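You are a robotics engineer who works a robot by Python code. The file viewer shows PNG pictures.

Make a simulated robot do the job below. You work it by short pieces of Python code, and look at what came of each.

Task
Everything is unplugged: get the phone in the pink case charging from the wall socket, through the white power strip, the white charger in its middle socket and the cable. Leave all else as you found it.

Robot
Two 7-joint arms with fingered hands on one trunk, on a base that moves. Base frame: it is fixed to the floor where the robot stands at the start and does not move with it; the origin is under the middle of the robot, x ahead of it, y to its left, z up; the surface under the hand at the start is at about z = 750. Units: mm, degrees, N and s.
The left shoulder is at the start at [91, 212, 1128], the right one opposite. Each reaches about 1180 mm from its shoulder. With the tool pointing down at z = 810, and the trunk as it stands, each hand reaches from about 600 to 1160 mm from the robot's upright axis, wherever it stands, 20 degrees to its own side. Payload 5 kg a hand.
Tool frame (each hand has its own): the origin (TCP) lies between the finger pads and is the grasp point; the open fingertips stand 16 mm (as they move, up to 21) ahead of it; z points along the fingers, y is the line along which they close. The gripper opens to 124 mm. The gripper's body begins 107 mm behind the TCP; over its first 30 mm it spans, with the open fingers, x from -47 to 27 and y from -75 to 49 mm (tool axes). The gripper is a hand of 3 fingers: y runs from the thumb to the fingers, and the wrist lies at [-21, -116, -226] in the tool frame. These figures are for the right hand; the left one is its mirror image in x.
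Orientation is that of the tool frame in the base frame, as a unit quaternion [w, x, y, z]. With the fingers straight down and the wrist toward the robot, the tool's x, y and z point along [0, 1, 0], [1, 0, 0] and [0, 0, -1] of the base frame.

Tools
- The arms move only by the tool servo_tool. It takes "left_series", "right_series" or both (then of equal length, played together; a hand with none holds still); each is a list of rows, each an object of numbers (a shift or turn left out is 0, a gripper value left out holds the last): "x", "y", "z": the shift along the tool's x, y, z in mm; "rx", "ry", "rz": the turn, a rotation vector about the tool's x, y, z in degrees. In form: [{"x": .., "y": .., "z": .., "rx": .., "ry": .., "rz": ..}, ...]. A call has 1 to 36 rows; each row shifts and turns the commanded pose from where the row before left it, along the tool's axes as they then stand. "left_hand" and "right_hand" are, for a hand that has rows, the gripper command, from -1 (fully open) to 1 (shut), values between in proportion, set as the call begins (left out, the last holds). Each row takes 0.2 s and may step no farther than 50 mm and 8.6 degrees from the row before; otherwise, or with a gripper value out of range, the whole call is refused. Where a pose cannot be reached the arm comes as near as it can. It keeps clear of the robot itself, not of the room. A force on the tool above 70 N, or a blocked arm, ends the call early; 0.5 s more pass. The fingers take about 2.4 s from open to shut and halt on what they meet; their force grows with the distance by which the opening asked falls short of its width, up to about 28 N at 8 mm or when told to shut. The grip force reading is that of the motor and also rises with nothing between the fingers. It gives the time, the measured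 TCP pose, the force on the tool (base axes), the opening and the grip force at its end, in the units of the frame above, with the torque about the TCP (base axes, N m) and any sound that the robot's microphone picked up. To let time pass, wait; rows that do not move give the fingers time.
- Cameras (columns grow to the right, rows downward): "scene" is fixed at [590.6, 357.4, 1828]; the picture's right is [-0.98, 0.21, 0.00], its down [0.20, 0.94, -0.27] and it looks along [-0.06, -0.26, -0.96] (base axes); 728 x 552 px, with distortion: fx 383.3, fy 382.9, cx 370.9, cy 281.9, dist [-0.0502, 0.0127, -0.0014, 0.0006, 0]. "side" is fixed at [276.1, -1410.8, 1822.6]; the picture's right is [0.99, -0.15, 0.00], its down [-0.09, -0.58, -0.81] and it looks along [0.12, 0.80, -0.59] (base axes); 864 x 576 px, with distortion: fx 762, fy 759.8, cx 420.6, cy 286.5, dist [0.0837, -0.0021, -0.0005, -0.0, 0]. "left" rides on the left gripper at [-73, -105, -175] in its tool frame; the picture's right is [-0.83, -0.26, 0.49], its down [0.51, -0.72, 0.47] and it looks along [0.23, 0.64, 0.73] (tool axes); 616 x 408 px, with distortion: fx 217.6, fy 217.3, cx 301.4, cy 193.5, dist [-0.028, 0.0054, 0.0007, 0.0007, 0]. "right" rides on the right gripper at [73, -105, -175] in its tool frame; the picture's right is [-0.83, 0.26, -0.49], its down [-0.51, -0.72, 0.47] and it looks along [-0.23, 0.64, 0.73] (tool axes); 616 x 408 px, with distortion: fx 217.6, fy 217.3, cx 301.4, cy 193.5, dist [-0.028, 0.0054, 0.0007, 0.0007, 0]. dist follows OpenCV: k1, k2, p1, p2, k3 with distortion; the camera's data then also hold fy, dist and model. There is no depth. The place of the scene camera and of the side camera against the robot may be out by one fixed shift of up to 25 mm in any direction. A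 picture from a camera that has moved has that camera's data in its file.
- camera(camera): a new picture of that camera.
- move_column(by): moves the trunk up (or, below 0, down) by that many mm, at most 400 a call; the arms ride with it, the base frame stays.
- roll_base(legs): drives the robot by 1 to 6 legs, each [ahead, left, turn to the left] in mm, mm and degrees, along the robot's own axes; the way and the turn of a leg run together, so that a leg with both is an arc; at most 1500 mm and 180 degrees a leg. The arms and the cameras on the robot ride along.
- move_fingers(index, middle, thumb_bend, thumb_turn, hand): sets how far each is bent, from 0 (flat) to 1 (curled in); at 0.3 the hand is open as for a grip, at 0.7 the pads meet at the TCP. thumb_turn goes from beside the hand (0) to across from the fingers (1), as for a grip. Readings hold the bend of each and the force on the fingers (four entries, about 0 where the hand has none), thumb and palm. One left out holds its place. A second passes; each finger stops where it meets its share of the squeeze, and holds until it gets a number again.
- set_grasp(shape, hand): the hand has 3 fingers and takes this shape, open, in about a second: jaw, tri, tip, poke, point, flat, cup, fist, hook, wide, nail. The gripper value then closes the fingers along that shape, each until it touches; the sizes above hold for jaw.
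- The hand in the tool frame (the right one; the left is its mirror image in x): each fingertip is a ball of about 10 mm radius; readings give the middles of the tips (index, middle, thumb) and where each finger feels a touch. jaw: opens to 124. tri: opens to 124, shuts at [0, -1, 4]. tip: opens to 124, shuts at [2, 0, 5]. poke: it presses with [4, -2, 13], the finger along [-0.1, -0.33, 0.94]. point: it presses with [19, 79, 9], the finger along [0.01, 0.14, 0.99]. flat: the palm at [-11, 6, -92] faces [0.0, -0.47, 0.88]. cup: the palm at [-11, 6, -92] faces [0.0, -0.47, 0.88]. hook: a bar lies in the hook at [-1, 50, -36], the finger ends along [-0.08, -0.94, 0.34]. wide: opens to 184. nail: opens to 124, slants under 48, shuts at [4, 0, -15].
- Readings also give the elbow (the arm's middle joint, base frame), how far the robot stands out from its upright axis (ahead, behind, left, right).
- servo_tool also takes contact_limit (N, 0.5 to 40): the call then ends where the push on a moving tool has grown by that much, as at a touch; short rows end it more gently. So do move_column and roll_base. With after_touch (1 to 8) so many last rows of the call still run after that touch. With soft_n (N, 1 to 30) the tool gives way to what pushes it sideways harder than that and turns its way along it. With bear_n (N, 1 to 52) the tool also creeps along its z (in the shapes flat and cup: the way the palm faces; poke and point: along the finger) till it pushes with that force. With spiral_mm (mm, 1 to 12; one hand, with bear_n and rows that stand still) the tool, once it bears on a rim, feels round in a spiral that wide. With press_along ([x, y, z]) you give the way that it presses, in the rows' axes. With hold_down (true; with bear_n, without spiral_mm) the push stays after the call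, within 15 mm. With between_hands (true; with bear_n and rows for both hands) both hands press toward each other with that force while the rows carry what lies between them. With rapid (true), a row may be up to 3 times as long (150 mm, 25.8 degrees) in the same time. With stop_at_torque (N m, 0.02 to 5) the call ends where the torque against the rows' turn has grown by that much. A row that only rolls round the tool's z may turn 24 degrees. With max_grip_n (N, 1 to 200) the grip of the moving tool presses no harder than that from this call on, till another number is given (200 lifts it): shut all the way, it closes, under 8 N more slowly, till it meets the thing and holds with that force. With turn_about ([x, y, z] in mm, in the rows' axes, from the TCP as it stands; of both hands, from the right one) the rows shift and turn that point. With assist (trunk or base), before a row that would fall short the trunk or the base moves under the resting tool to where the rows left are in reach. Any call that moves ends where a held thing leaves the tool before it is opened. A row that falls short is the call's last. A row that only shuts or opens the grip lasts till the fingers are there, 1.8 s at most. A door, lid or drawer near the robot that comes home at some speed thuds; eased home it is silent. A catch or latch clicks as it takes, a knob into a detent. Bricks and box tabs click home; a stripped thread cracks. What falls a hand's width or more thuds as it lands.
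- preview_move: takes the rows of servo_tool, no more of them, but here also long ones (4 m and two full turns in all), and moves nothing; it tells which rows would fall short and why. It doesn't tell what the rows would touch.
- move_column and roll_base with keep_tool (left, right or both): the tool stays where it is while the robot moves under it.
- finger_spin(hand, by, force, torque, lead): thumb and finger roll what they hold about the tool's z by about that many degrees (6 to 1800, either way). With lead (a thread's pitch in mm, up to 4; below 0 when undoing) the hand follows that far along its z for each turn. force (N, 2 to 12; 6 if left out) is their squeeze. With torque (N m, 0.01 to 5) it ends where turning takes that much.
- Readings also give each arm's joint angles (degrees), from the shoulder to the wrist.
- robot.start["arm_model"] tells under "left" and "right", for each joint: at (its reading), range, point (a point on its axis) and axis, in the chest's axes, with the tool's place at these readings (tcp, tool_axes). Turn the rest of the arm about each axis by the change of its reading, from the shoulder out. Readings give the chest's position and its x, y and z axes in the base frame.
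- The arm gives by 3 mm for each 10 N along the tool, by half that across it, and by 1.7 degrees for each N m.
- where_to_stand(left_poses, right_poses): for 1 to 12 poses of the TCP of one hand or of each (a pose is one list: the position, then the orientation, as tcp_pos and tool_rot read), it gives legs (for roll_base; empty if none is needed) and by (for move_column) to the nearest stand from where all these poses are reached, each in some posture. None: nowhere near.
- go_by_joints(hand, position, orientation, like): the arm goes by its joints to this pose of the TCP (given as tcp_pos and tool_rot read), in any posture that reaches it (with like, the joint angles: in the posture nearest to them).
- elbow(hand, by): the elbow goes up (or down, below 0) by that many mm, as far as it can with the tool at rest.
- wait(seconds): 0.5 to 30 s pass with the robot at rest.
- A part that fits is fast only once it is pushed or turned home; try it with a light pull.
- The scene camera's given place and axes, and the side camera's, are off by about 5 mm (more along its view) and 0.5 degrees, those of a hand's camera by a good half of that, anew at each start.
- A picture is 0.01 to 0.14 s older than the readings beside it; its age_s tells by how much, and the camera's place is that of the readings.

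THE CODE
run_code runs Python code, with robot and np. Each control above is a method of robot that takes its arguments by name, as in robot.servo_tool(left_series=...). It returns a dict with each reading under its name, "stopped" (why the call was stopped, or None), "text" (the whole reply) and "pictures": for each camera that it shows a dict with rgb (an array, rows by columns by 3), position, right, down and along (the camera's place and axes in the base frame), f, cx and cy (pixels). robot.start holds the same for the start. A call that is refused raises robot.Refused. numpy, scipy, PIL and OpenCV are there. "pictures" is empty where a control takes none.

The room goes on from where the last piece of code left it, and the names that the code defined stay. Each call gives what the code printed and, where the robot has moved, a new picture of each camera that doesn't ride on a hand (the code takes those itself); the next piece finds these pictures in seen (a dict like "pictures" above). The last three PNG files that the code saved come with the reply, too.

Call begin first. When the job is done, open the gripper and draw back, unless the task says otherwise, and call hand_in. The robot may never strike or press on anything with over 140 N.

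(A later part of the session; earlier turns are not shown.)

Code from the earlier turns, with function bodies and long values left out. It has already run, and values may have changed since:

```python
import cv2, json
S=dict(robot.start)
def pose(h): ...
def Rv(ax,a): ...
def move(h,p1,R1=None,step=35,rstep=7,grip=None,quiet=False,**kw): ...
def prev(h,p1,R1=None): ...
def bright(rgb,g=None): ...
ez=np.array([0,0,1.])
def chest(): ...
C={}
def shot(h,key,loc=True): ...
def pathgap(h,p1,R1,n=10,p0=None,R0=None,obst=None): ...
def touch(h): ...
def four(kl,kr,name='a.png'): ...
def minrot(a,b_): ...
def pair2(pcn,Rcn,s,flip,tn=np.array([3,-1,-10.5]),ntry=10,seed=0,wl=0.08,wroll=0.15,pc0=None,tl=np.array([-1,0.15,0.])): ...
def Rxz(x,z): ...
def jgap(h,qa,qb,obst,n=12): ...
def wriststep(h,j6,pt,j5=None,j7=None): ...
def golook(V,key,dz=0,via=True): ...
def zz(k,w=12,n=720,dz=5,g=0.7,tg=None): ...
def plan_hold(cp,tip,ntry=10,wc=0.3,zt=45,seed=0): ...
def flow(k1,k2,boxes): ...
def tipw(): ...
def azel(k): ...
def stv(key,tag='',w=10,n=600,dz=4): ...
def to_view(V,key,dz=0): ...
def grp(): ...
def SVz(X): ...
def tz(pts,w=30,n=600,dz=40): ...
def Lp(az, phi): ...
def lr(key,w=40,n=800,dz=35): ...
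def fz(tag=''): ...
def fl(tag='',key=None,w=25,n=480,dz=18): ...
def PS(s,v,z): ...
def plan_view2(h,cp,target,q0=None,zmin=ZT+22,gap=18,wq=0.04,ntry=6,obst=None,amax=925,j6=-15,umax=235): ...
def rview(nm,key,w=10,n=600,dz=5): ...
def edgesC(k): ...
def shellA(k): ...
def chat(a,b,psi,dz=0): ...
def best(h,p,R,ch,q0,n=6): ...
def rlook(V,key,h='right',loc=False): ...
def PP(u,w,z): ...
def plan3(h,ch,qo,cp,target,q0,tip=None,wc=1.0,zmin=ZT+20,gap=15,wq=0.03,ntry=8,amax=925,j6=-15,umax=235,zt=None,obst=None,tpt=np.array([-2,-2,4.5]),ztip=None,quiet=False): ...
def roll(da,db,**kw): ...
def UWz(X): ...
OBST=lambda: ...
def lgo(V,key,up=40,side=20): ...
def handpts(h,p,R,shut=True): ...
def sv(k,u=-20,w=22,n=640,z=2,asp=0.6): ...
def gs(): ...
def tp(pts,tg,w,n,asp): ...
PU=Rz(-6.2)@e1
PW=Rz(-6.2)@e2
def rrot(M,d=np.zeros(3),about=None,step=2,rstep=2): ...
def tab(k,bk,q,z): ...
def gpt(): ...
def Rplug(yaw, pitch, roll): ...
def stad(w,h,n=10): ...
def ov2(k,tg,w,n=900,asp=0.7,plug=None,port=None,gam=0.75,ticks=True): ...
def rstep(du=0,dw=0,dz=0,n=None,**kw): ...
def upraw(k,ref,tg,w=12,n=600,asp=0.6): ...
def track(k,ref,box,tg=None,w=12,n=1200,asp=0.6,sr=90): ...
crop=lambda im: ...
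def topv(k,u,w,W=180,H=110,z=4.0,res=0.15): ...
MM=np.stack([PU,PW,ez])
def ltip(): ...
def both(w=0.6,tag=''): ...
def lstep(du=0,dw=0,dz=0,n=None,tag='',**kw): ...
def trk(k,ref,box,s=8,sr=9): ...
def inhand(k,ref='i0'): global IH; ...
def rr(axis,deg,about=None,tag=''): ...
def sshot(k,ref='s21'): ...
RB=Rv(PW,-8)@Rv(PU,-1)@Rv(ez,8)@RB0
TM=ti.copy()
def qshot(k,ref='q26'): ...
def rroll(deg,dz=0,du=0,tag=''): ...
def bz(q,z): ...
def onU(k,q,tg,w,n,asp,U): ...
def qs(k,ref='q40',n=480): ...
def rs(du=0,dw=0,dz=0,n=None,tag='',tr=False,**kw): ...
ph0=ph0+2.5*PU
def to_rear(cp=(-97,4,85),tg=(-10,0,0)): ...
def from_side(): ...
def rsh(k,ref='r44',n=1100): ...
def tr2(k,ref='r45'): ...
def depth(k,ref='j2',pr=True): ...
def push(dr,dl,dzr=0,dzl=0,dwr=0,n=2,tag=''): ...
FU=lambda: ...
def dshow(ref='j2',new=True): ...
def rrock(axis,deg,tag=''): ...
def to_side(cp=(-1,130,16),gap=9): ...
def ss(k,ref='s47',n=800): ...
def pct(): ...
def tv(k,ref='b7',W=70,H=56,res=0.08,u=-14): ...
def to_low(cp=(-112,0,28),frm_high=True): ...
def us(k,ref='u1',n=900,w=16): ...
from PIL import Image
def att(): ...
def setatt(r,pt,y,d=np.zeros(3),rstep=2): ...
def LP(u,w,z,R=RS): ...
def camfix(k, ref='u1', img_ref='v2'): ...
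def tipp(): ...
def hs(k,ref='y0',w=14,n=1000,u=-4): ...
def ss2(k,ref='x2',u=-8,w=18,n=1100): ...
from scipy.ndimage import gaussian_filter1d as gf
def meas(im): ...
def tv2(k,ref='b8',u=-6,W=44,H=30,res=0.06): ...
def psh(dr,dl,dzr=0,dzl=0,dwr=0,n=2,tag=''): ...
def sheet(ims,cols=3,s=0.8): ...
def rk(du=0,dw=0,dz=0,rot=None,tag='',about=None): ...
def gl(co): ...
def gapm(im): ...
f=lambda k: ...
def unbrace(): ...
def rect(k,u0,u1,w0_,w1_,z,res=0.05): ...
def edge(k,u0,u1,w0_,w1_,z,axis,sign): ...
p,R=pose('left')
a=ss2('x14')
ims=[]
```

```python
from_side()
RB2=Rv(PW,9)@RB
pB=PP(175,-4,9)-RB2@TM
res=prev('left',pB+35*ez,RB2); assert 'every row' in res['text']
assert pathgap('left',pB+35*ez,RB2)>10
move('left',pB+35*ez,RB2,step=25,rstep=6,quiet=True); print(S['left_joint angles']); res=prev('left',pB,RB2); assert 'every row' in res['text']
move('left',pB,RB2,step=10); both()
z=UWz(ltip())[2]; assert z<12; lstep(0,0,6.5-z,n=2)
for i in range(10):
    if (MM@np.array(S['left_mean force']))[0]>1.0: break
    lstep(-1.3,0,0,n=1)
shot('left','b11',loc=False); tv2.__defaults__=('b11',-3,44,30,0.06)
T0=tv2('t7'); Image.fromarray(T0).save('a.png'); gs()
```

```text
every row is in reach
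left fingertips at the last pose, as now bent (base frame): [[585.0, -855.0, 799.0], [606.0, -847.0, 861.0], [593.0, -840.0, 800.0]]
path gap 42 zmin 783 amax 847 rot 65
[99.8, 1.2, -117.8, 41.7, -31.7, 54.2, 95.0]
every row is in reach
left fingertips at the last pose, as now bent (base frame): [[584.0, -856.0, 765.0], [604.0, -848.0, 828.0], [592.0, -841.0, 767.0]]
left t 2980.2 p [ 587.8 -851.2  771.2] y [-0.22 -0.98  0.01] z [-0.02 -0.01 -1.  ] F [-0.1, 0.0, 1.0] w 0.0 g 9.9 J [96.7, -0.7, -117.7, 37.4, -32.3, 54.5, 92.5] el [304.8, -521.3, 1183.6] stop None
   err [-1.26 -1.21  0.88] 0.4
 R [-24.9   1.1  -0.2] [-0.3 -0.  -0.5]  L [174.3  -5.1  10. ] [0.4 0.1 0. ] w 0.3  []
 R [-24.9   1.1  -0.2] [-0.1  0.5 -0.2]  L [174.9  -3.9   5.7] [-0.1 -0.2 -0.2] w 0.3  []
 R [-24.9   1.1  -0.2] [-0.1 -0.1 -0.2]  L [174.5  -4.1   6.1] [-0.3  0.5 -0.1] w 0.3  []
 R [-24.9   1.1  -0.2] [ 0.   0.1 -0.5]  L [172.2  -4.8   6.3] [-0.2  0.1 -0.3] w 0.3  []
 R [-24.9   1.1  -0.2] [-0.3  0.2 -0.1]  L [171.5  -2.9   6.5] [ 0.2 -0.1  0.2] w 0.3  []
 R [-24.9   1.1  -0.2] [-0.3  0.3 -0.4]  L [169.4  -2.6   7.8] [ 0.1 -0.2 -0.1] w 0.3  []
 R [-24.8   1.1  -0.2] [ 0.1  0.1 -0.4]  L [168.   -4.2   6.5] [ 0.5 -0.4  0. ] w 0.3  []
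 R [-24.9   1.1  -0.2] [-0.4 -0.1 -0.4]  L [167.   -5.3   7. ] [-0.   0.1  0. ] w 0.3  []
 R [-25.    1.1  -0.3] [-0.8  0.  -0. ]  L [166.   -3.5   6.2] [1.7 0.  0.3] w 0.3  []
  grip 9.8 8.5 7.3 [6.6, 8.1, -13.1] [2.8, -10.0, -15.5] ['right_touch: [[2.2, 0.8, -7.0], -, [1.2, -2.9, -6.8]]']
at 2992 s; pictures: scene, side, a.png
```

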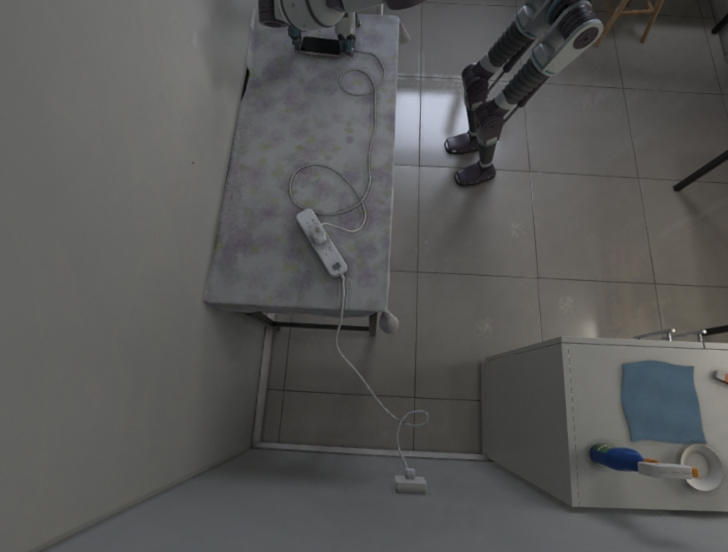

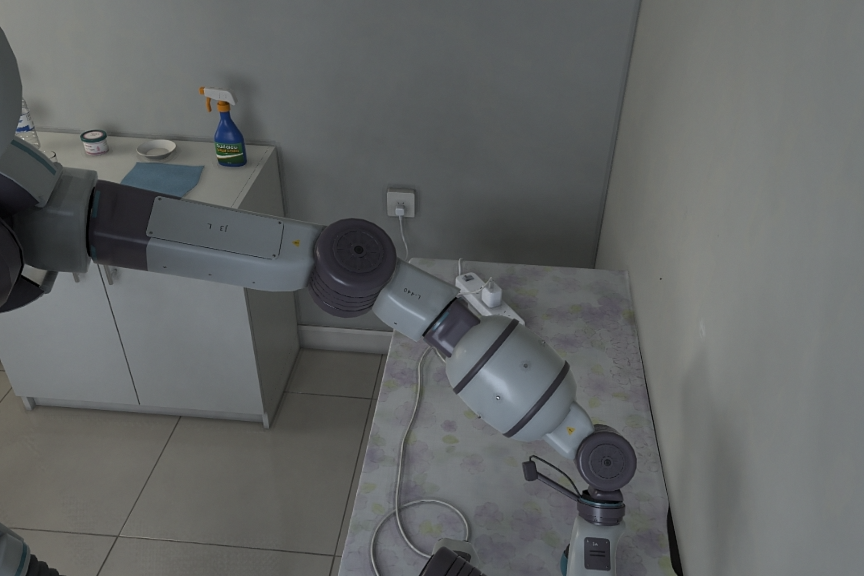

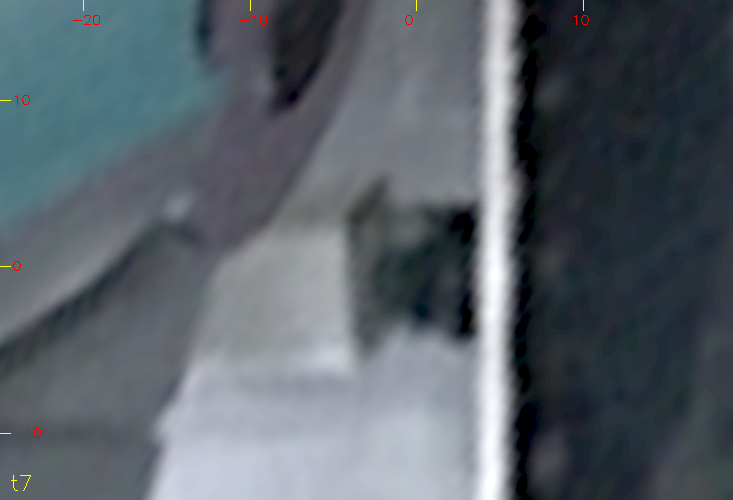

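```python
def gapm(im):
    g=im.astype(float).mean(2)
    r=gf(g[30:480].mean(0),2); d=np.gradient(r); xc=380+np.argmax(d[380:720])
    r2=gf(g[250:335].mean(0),2); d2=np.gradient(r2); lo=max(0,xc-150); 
    seg=-d2[lo:xc-3]; pk=[i for i in range(1,len(seg)-1) if seg[i]>=seg[i-1] and seg[i]>=seg[i+1] and seg[i]>0.5*seg.max()]
    return round(float((xc-lo-pk[0])*0.06),2) if pk else 0.
print(gapm(T0)); ims=[T0]
for i in range(6):
    psh(0.9,0.7); gs(); ims.append(tv2('t8%d'%i)); print('     gap',gapm(ims[-1]))
    if FU()>6.3: break
sheet(ims,s=0.7)
```

```text
7.92
 R [-26.1   0.6  -0.2] [-1.6 -0.4 -0.1]  L [166.1  -3.6   6.2] [ 2.3 -0.3  0.1] w 0.3  []
  grip 9.5 8.9 11.6 [7.4, 7.5, -13.1] [2.8, -10.0, -15.5] ['right_touch: [[3.4, 1.1, -7.1], -, [1.1, -3.4, -7.7]]']
     gap 7.56
 R [-24.2   0.3   1.5] [-0.7 -0.1  0.5]  L [164.9  -4.6   6.2] [ 1.7 -0.3 -0. ] w 0.3  []
  grip 5.9 8.9 15.8 [12.1, 6.1, -14.1] [6.1, -9.9, -16.6] ['right_touch: [[6.9, 1.7, -7.7], -, [5.3, -2.3, -6.8]]']
     gap 7.32
 R [-23.9   0.4   1.5] [-0.3 -0.2  0.4]  L [165.1  -4.4   6.4] [0.6 0.  0.4] w 0.3  []
  grip 6.1 9.1 15.8 [12.1, 6.1, -14.1] [6.1, -9.9, -16.6] ['right_touch: [[6.9, 0.8, -7.8], -, [5.8, -2.4, -6.7]]']
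     gap 7.56
 R [-23.8   0.5   1.6] [-2.1 -0.5  0.4]  L [164.5  -4.5   6.3] [1.9 0.  0.1] w 0.3  []
  grip 6.3 8.9 16.2 [12.1, 6.1, -14.1] [6.1, -9.9, -16.6] ['right_touch: [[7.0, 0.9, -6.7], -, [6.2, -2.5, -6.9]]']
     gap 7.38
 R [-23.    0.3  -0.2] [-4.2  0.1  0.8]  L [164.3  -5.    6.8] [ 4.4 -0.1  0.1] w 0.3  []
  grip 7.1 9.2 16.5 [12.1, 6.1, -14.1] [6.1, -9.9, -16.6] ['right_touch: [[8.3, 0.8, -7.6], -, [5.3, -2.8, -6.5]]']
     gap 7.32
 R [-22.5   0.3  -0.1] [-5.6 -0.5  0.9]  L [164.5  -4.7   6.9] [ 4.9 -0.5 -0.1] w 0.3  []
  grip 7.7 9.1 16.3 [12.1, 6.1, -14.1] [6.1, -9.9, -16.6] ['right_touch: [[7.9, 1.1, -7.9], -, [6.2, -2.6, -6.8]]']
     gap 7.38
at 2999 s; pictures: scene, side, a.png
```

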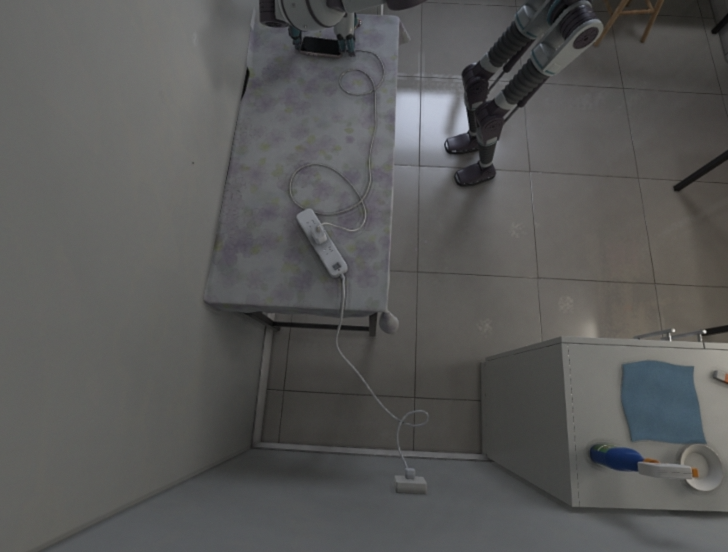

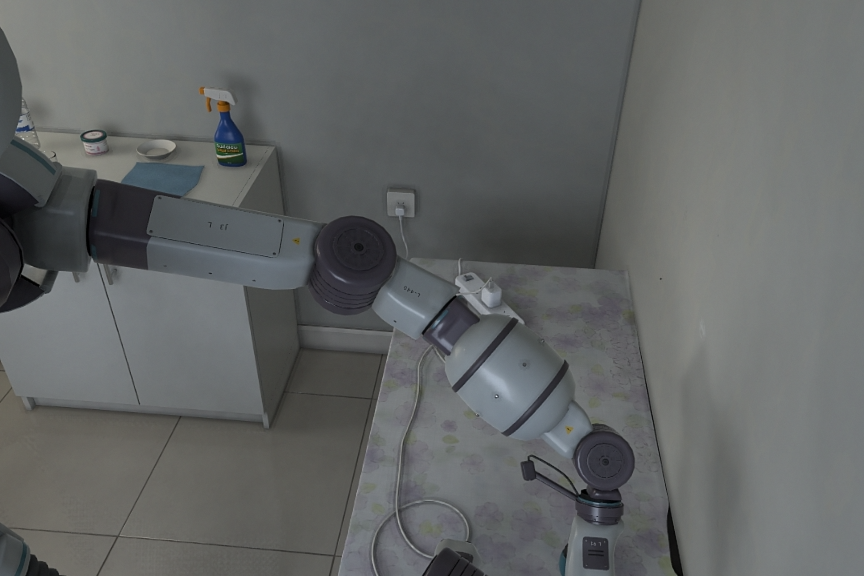

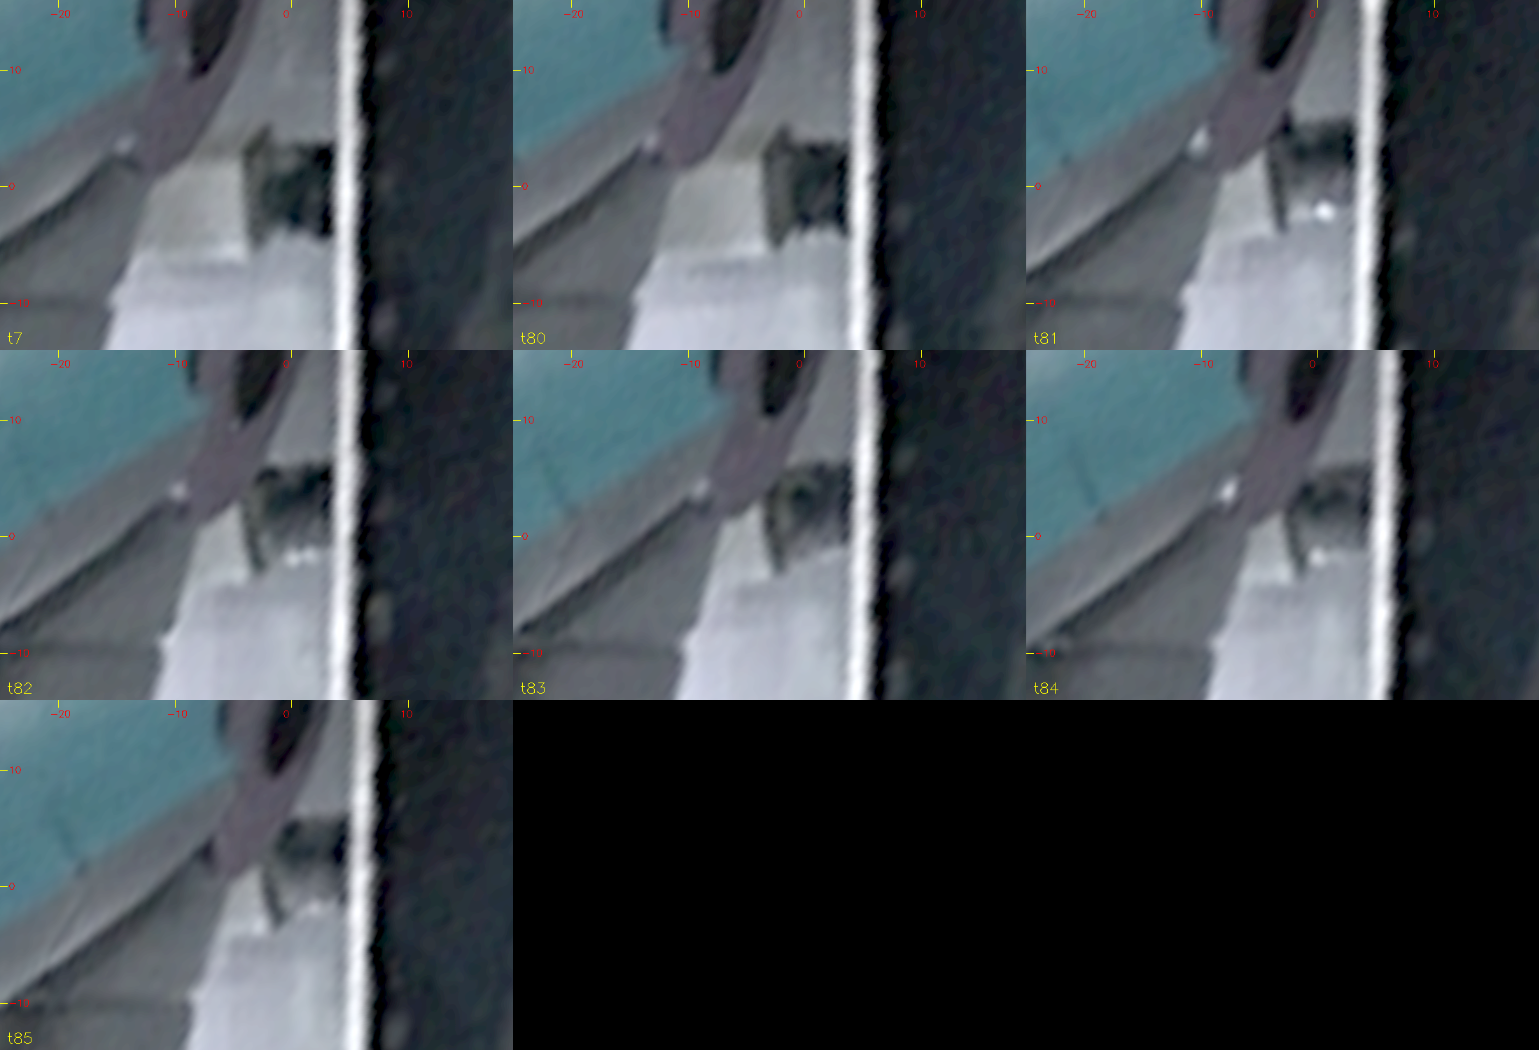

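```python
p,R=pose('right'); TP=R.T@(PP(4.5,2.0,0)-p)
ims=[]
for i in range(3):
    im,g=rk(rot=(ez,-3),tag='yaw %d'%(-3*(i+1))); ims.append(im); gs()
    if FU()<4.5: psh(0.9,0.5)
att(); sheet(ims,s=0.8)
```

```text
yaw -3 R [-22.5   1.9  -0.3] [-6.5 -0.3  1.1]  L [163.4  -2.9   7.5] [ 6.5 -0.3  0.1] w 0.3  []
     gap 7.08
  grip 8.2 9.6 15.8 [12.1, 6.1, -14.1] [6.1, -9.9, -16.6] ['right_touch: [[7.7, 0.9, -7.5], -, [4.5, -3.1, -7.6]]']
yaw -6 R [-23.    3.8  -0.2] [-5.4 -0.3  0.9]  L [163.2  -3.    7.4] [ 6.  -0.1  0.1] w 0.3  []
     gap 6.84
  grip 7.9 9.8 15.6 [12.1, 6.1, -14.1] [6.1, -9.9, -16.6] ['right_touch: [[7.7, 0.9, -7.5], -, [5.5, -2.9, -6.7]]']
yaw -9 R [-21.6   3.7   0.2] [-6.4 -0.5  0.5]  L [163.3  -3.1   7.5] [ 5.9 -0.  -0.4] w 0.3  []
     gap 6.3
  grip 8.4 9.4 15.9 [12.1, 6.1, -14.1] [6.1, -9.9, -16.6] ['right_touch: [[7.6, 0.9, -7.5], -, [6.2, -2.7, -7.0]]']
   hand roll -0.7 pitch(down) 3.7 yaw -7.4
at 3003 s; pictures: scene, side, a.png
```

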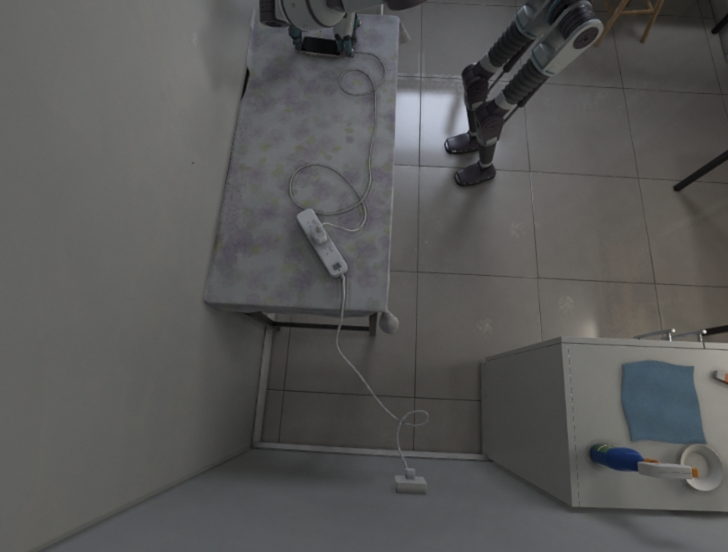

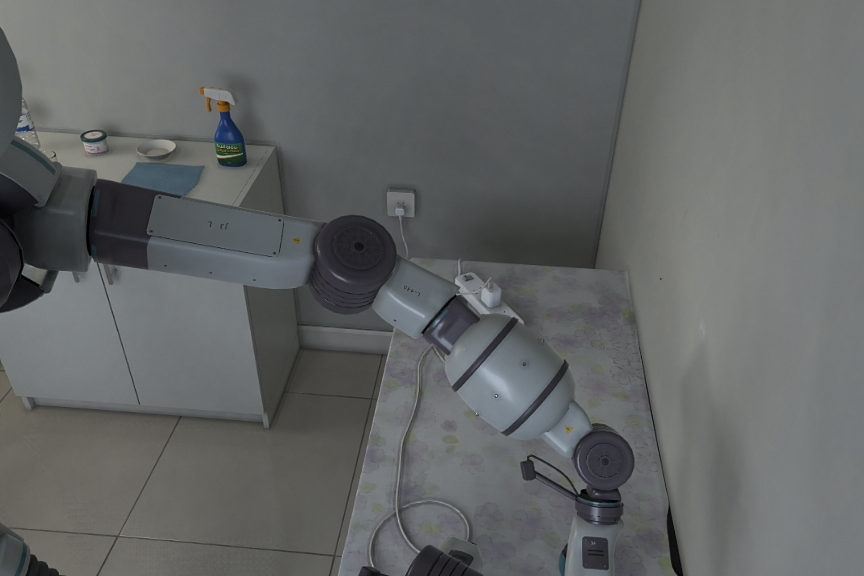

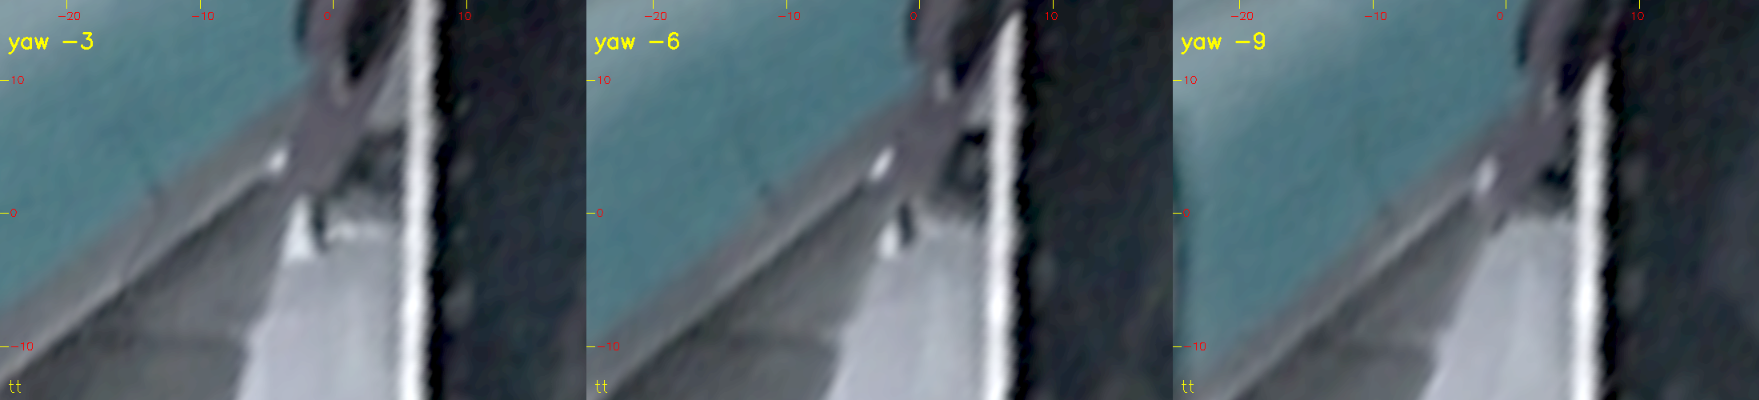

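```python
print(S['right_bend'],S['right_fingertips'])
qo=S['right_joint angles']; ch=chest()
for cp,tp in [((0,130,25),(140,-10,14)),((0,120,30),(135,-20,14)),((-5,150,30),(125,0,14)),((0,130,50),(140,-10,14)),((0,160,30),(120,0,14))]:
    print(cp,tp); V=plan3('left',ch,qo,PP(*cp),PP(0,0,0),[62,13,-58,52,-28,60,39],tip=PP(*tp),tpt=TM,wc=0.5,ntry=1,gap=9,j6=120)
    P,r=handpts('left',V[0],V[1]); print('      z-r',(P[:,2]-r-ph0[2]).round(0)[:16])
```

```text
[0.75, 1.0, 0.55, 1.0] [[12.1, 6.1, -14.1], [-11.9, -2.7, -70.9], [6.1, -9.9, -16.6]]
(0, 130, 25) (140, -10, 14)
   cost 66 cam [-16. 146.  26.] tcp [141.  -1.  14.] z [ 0.53 -0.56 -0.64] y [ 0.01 -0.75  0.66] q [ 65.  18. -66.  58. -34.  47.  50.] gap 28 uv [421. 124.]
      z-r [-8. 30. 40. -8. 58.  7. 40. 39. 45. 41.  7. 31.]
(0, 120, 30) (135, -20, 14)
   cost 85 cam [-18. 138.  32.] tcp [136. -11.  14.] z [ 0.48 -0.58 -0.65] y [ 0.05 -0.73  0.68] q [ 65.  17. -67.  58. -33.  48.  54.] gap 25 uv [427. 145.]
      z-r [-8. 32. 39. -8. 59.  7. 41. 40. 46. 41. 13. 35.]
(-5, 150, 30) (125, 0, 14)
   cost 61 cam [-19. 166.  32.] tcp [127.   9.  14.] z [ 0.45 -0.61 -0.65] y [ 0.   -0.73  0.68] q [ 66.  18. -67.  56. -33.  53.  54.] gap 31 uv [411. 146.]
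      z-r [-8. 32. 39. -8. 59.  7. 41. 40. 45. 41. 13. 34.]
(0, 130, 50) (140, -10, 14)
   cost 51 cam [-14. 144.  53.] tcp [141.  -1.  14.] z [ 0.4  -0.58 -0.71] y [ 0.17 -0.72  0.67] q [ 68.  18. -71.  57. -32.  46.  64.] gap 41 uv [454. 164.]
      z-r [-8. 34. 39. -6. 62. 12. 45. 46. 54. 53. 34. 53.]
(0, 160, 30) (120, 0, 14)
   cost 53 cam [-12. 176.  32.] tcp [122.   9.  15.] z [ 0.44 -0.62 -0.65] y [-0.08 -0.75  0.65] q [ 67.  18. -68.  54. -35.  57.  51.] gap 29 uv [399. 143.]
      z-r [-7. 31. 40. -7. 59.  9. 42. 42. 49. 47. 13. 36.]
at 3003 s; pictures: none, as the robot has not moved
```

```python
def unload(lim=1.6):
    for i in range(9):
        F=FU()
        if F<lim: break
        s=min(3.2,max(1.0,(F-1)*0.8)); psh(-0.6*s,-0.4*s,n=2)
unload(); unbrace()
VH=plan3('left',chest(),S['right_joint angles'],PP(0,128,36),PP(0,0,0),[62,13,-58,52,-28,60,39],tip=PP(140,-12,14),tpt=TM,wc=0.5,ntry=1,gap=9,j6=120)
w1=VH[0]+45*ez+10*PW+15*PU; assert pathgap('left',w1,VH[1])>10
move('left',w1,VH[1],step=25,rstep=5,quiet=True); move('left',VH[0]+12*ez,VH[1],step=10); both(); gs()
c=shot('left','z0',loc=False); print(UWz(c['position']))
Image.fromarray(ov2('z0',PP(-6,1,0),22,n=1100,asp=0.6,gam=0.7)).save('a.png')
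Image.fromarray(cv2.resize(bright(c['rgb']),None,fx=2,fy=2,interpolation=cv2.INTER_CUBIC)).save('b.png')
```

```text
R [-22.    3.8  -0.3] [-0.8 -0.3  0.5]  L [163.7  -3.2   7.2] [1.9 0.2 0.6] w 0.3  []
 R [-21.9   3.8  -0.1] [-0.2  0.3 -0. ]  L [166.2  -4.6   8.7] [0.4 0.  0.1] w 0.3  []
 R [-22.    3.8  -0.1] [-0.2 -0.3  0.2]  L [168.9  -3.8  16.6] [-0.4  0.1  0. ] w 0.3  []
   cost 61 cam [-15. 143.  38.] tcp [141.  -3.  14.] z [ 0.45 -0.59 -0.67] y [ 0.11 -0.7   0.7 ] q [ 66.  17. -68.  56. -32.  48.  58.] gap 38 uv [444. 150.]
path gap 39 zmin 793 amax 841 rot 49
left t 3013.0 p [ 551.7 -843.9  782.2] y [-0.14 -0.7   0.7 ] z [ 0.22 -0.72 -0.66] F [1.0, 0.1, 4.5] w 0.0 g 10.0 J [72.2, 19.4, -80.4, 57.7, -15.7, 45.1, 51.1] el [216.5, -359.6, 1033.6] stop None
   err [-0.21 -0.82  0.18] 0.41
 R [-22.2   3.8  -0.2] [-0.1 -0.3  0.2]  L [140.1 -13.2  25.9] [0.2 0.9 5. ] w 0.3  []
  grip 7.1 7.6 15.7 [12.1, 6.1, -14.1] [6.1, -9.9, -16.6] ['right_touch: [[7.1, 1.1, -7.1], -, [6.4, -3.3, -7.5]]']
[-15.7 141.8  51.4]
at 3014 s; pictures: scene, side, a.png, b.png
```

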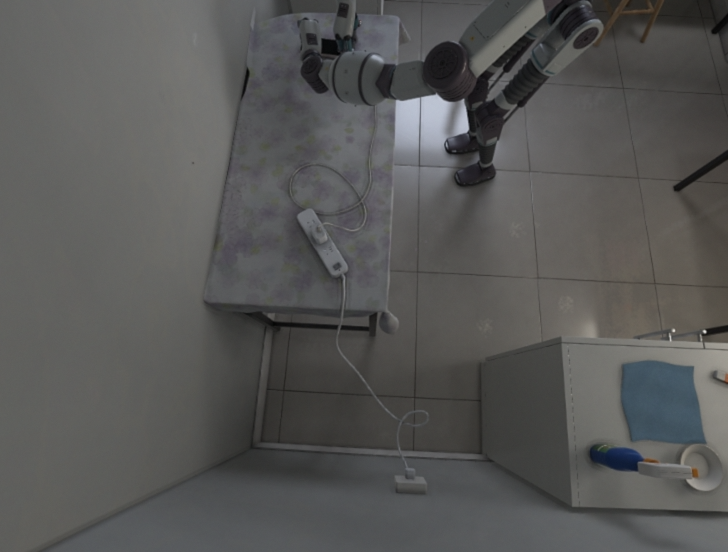

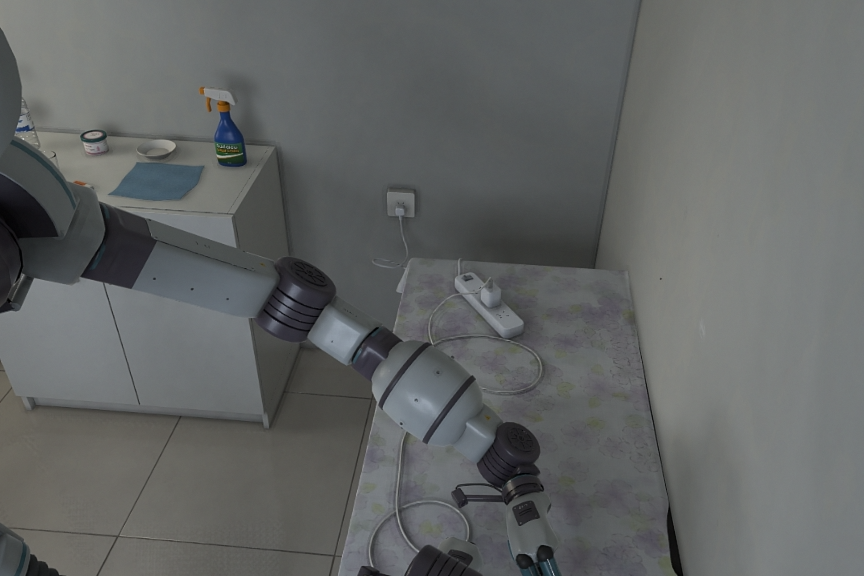

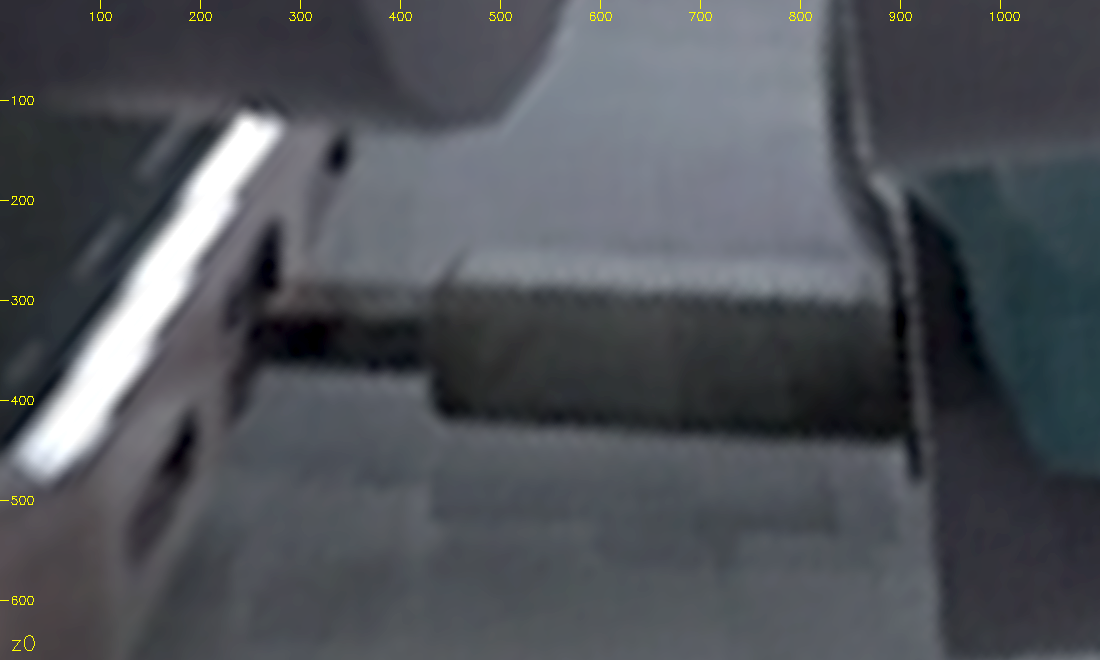

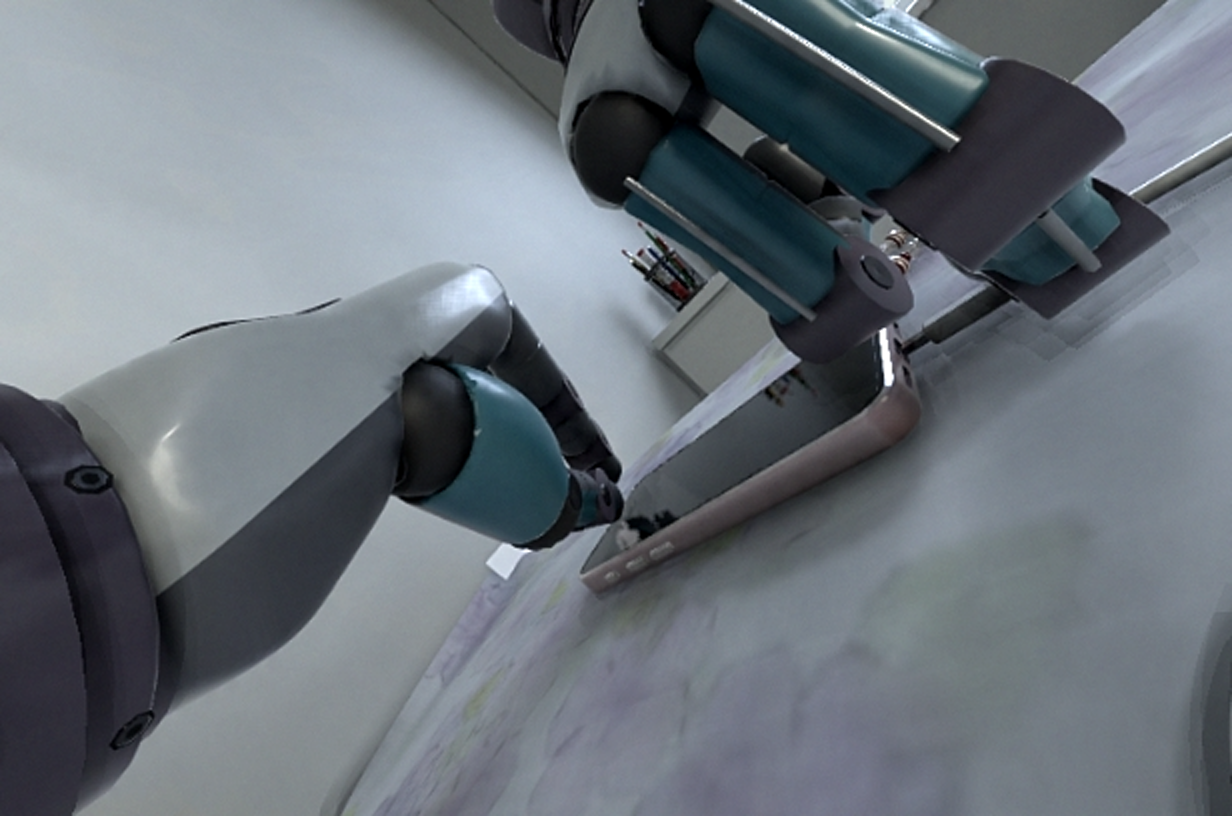

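```python
for i in range(8):
    if S['left_mean force'][2]>19: break
    lstep(0,0,-1.6,n=1)
print(S['left_finger forces'],S['left_fingertips'],S['left_touch'] if 'left_touch' in S else touch('left'))
shot('left','z1',loc=False); print(UWz(C['z1']['position']))
def zs(k,tag='',ref='z1'):
    c=shot('left',k,loc=False); C[k]=dict(C[ref],rgb=c['rgb']); im=ov2(k,PP(-5,2,0),19,n=760,asp=0.5,gam=0.7,ticks=False); cv2.putText(im,'%s F%.1f'%(tag,FU()),(200,370),0,0.8,(255,255,0),2); return im
ims=[zs('z2')]
for i in range(5):
    rs(1.3,0,0,n=2); ims.append(zs('z3'))
    if FU()>7: break
gs(); sheet(ims,cols=2,s=1)
```

```text
R [-22.3   3.9   0.1] [-0.  -0.   0.5]  L [140.9 -13.1  26.3] [0.2 1.2 6.4] w 0.3  []
 R [-22.4   3.9   0.1] [ 0.1 -0.1  0.2]  L [140.9 -12.7  26.6] [0.1 1.8 7.9] w 0.3  []
 R [-23.8   3.9   0.7] [ 0.  -0.3  0. ]  L [140.6 -13.   25.5] [-1.   2.3  9. ] w 0.3  []
 R [-23.9   3.8   0.8] [ 0.3 -0.2 -0.3]  L [139.9 -12.3  24. ] [-0.7  2.1 10. ] w 0.3  []
 R [-23.9   3.8   0.9] [ 0.3 -0.   0.1]  L [139.8 -12.9  23.2] [-0.8  2.1 11.2] w 0.3  []
 R [-24.    3.9   0.9] [ 0.1 -0.2  0.2]  L [140.2 -13.8  21.7] [-0.6  2.4 13.1] w 0.3  []
 R [-24.    3.9   1. ] [ 0.3 -0.4  0.4]  L [140.3 -14.1  21.6] [-1.6  2.4 13.5] w 0.3  []
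 R [-23.4   4.3  -0.2] [-0.  -0.1 -0. ]  L [139.4 -14.1  20.2] [-2.6  2.  12.8] w 0.3  []
[0.1, 0.0, 0.1, 0.1, 24.2, 0.0] [[-3.0, 9.9, 6.1], [13.2, -4.1, -64.3], [4.1, -1.4, 1.6]] [None, None, [1.2, -1.1, 9.0]]
[-16.7 141.2  44.9]
 R [-22.6   4.6   1.3] [ 0.4  0.1 -0.3]  L [140.4 -15.3  17.6] [-1.7  1.3 11.1] w 0.3  []
 R [-22.    3.6   0.8] [-2.2  0.2  0.2]  L [140.1 -14.   18.8] [-0.8 -0.1 10.2] w 0.3  []
 R [-20.4   2.5  -0.5] [-3.1 -0.   0.1]  L [137.8 -15.2  16.9] [-0.  -0.6  9.7] w 0.3  []
 R [-19.2   3.8  -0.1] [-4.6  0.4  0.1]  L [138.4 -15.1  16.9] [ 1.2 -0.9 10.6] w 0.3  []
 R [-17.5   5.3  -0.4] [-3.9  0.6  0.7]  L [139.9 -14.7  16.9] [ 1.6 -1.4 10.3] w 0.3  []
  grip 8.2 8.3 16.1 [12.1, 6.1, -14.1] [6.1, -9.9, -16.6] ['right_touch: [[6.7, 1.4, -6.9], -, [5.7, -3.7, -7.2]]']
at 3039 s; pictures: scene, side, a.png
```

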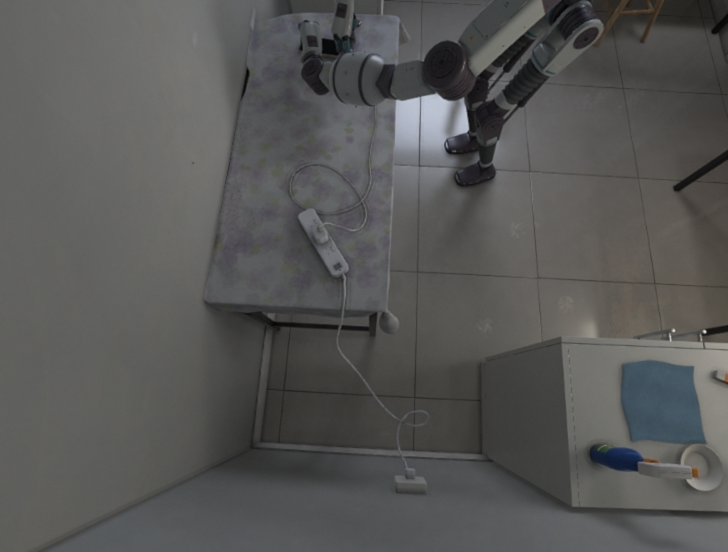

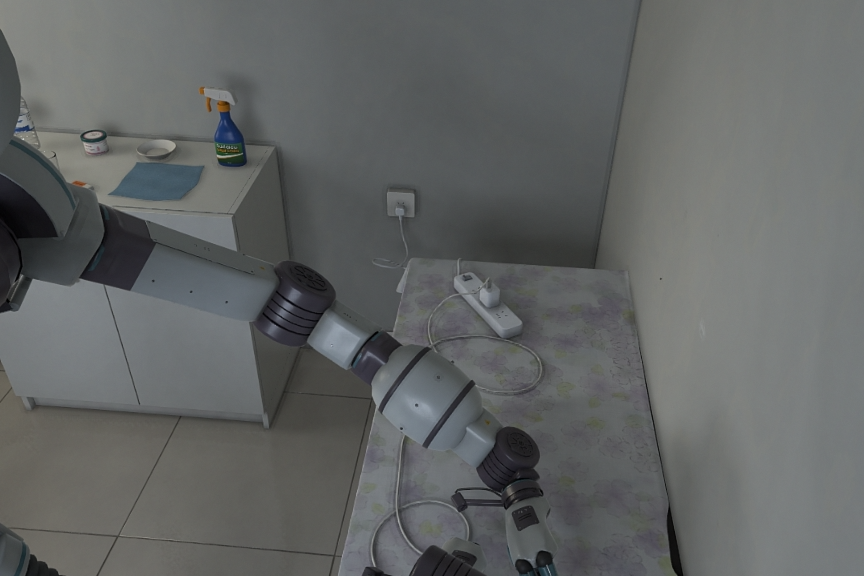

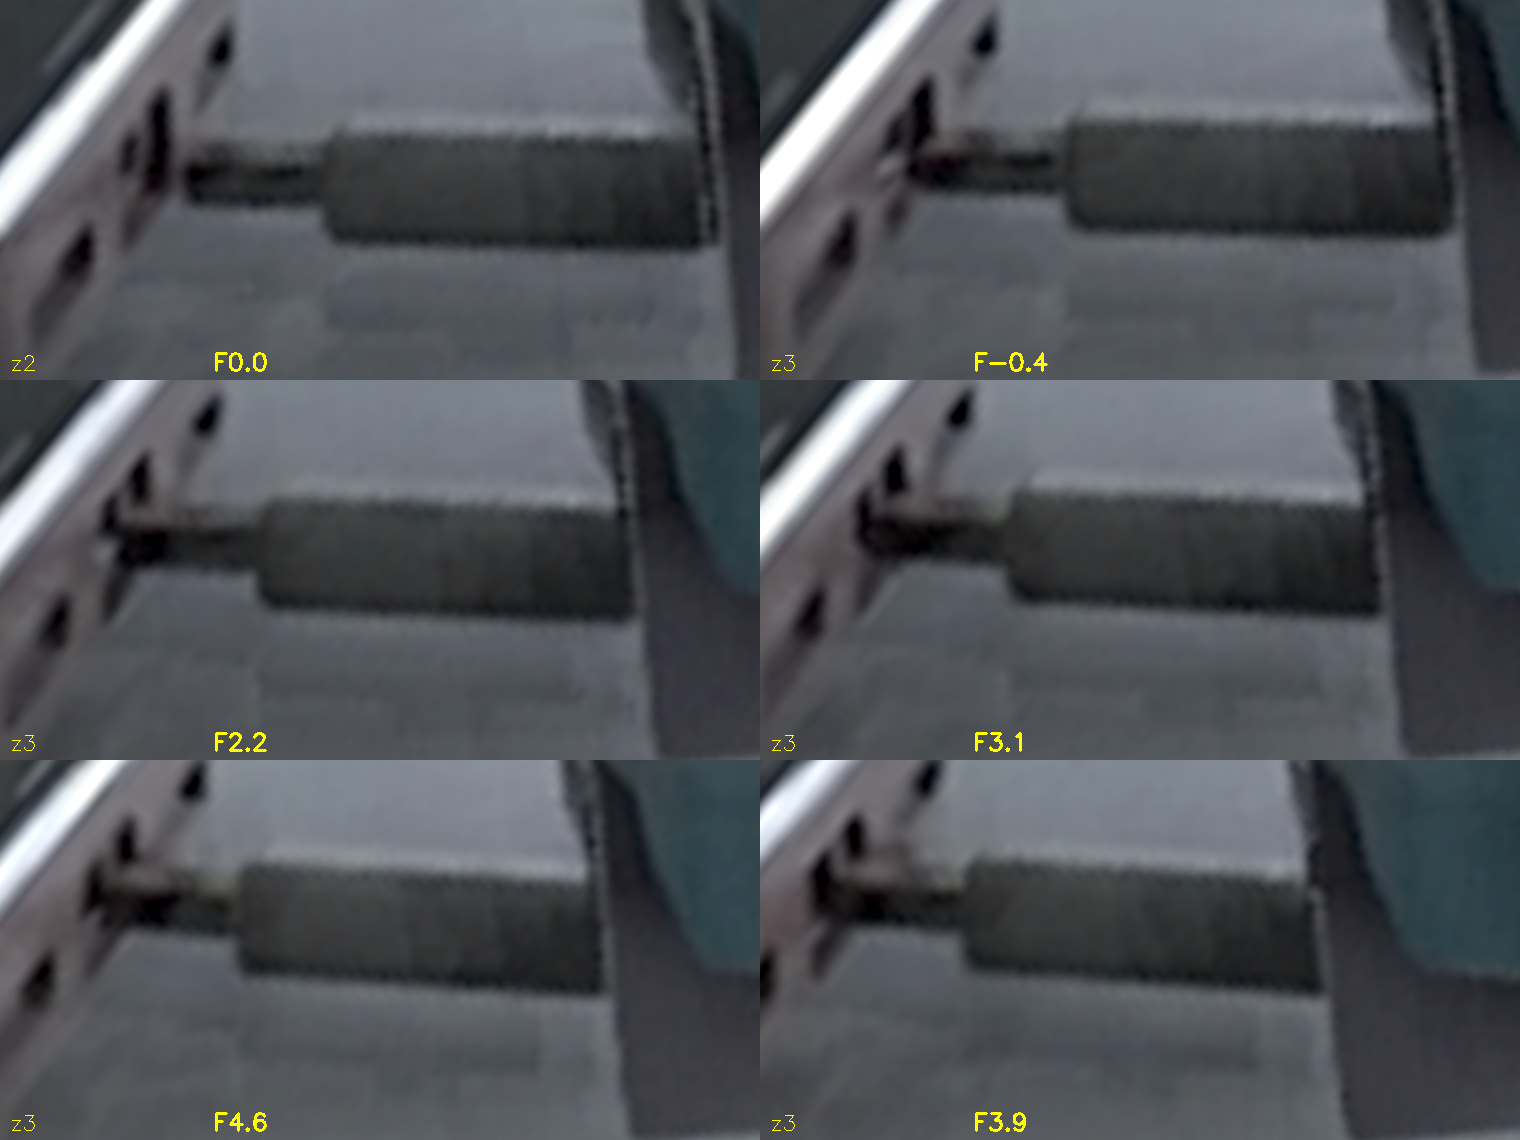

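```python
rs(-1.2,0,0,n=2)
lstep(0,0,8,n=4); lstep(0,0,14,n=4); p,R=pose('left'); move('left',p+30*ez+10*PW,R,step=12,quiet=True)
V2=to_rear(cp=(-82,2,88)); gs(); att()
shot('left','y8',loc=False); print(UWz(C['y8']['position']))
Image.fromarray(topv('y8',2,2,W=56,H=48,z=2.0,res=0.06)).save('a.png')
Image.fromarray(topv('y8',60,0,W=220,H=120,z=4,res=0.25)).save('b.png')
```

```text
R [-18.9   4.8  -0.8] [ 0.3 -0.2  0.3]  L [140.2 -13.5  16.7] [-0.7 -0.5  9.4] w 0.3  []
 R [-17.3   3.6   0.1] [-0.3 -0.2  0.6]  L [140.8 -15.6  21.7] [-0.  -1.3  3.2] w 0.3  []
 R [-17.2   3.6   0. ] [-0.6  0.1  1. ]  L [140.3 -13.3  33.5] [ 0.1 -0.3 -0.2] w 0.3  []
   cost 15 cam [-84.   2.  88.] tcp [101. 104.  47.] z [ 0.7   0.15 -0.7 ] y [0.71 0.02 0.71] q [ 30.  12. -35.  97. -40. -29.  50.] gap 11 uv [517. 342.]
path gap 29 zmin 799 amax 765 rot 74
 R [-17.1   3.8  -0.2] [-0.1  0.   0.4]  L [109.3 100.6  49.4] [ 0.1 -0.   0.3] w 0.3  []
  grip 7.1 7.4 16.2 [12.1, 6.1, -14.1] [6.1, -9.9, -16.6] ['right_touch: [[7.0, 1.8, -7.0], -, [6.9, -3.2, -6.9]]']
   hand roll -0.6 pitch(down) 3.9 yaw -7.5
[-86.    1.   91.7]
at 3054 s; pictures: scene, side, a.png, b.png
```

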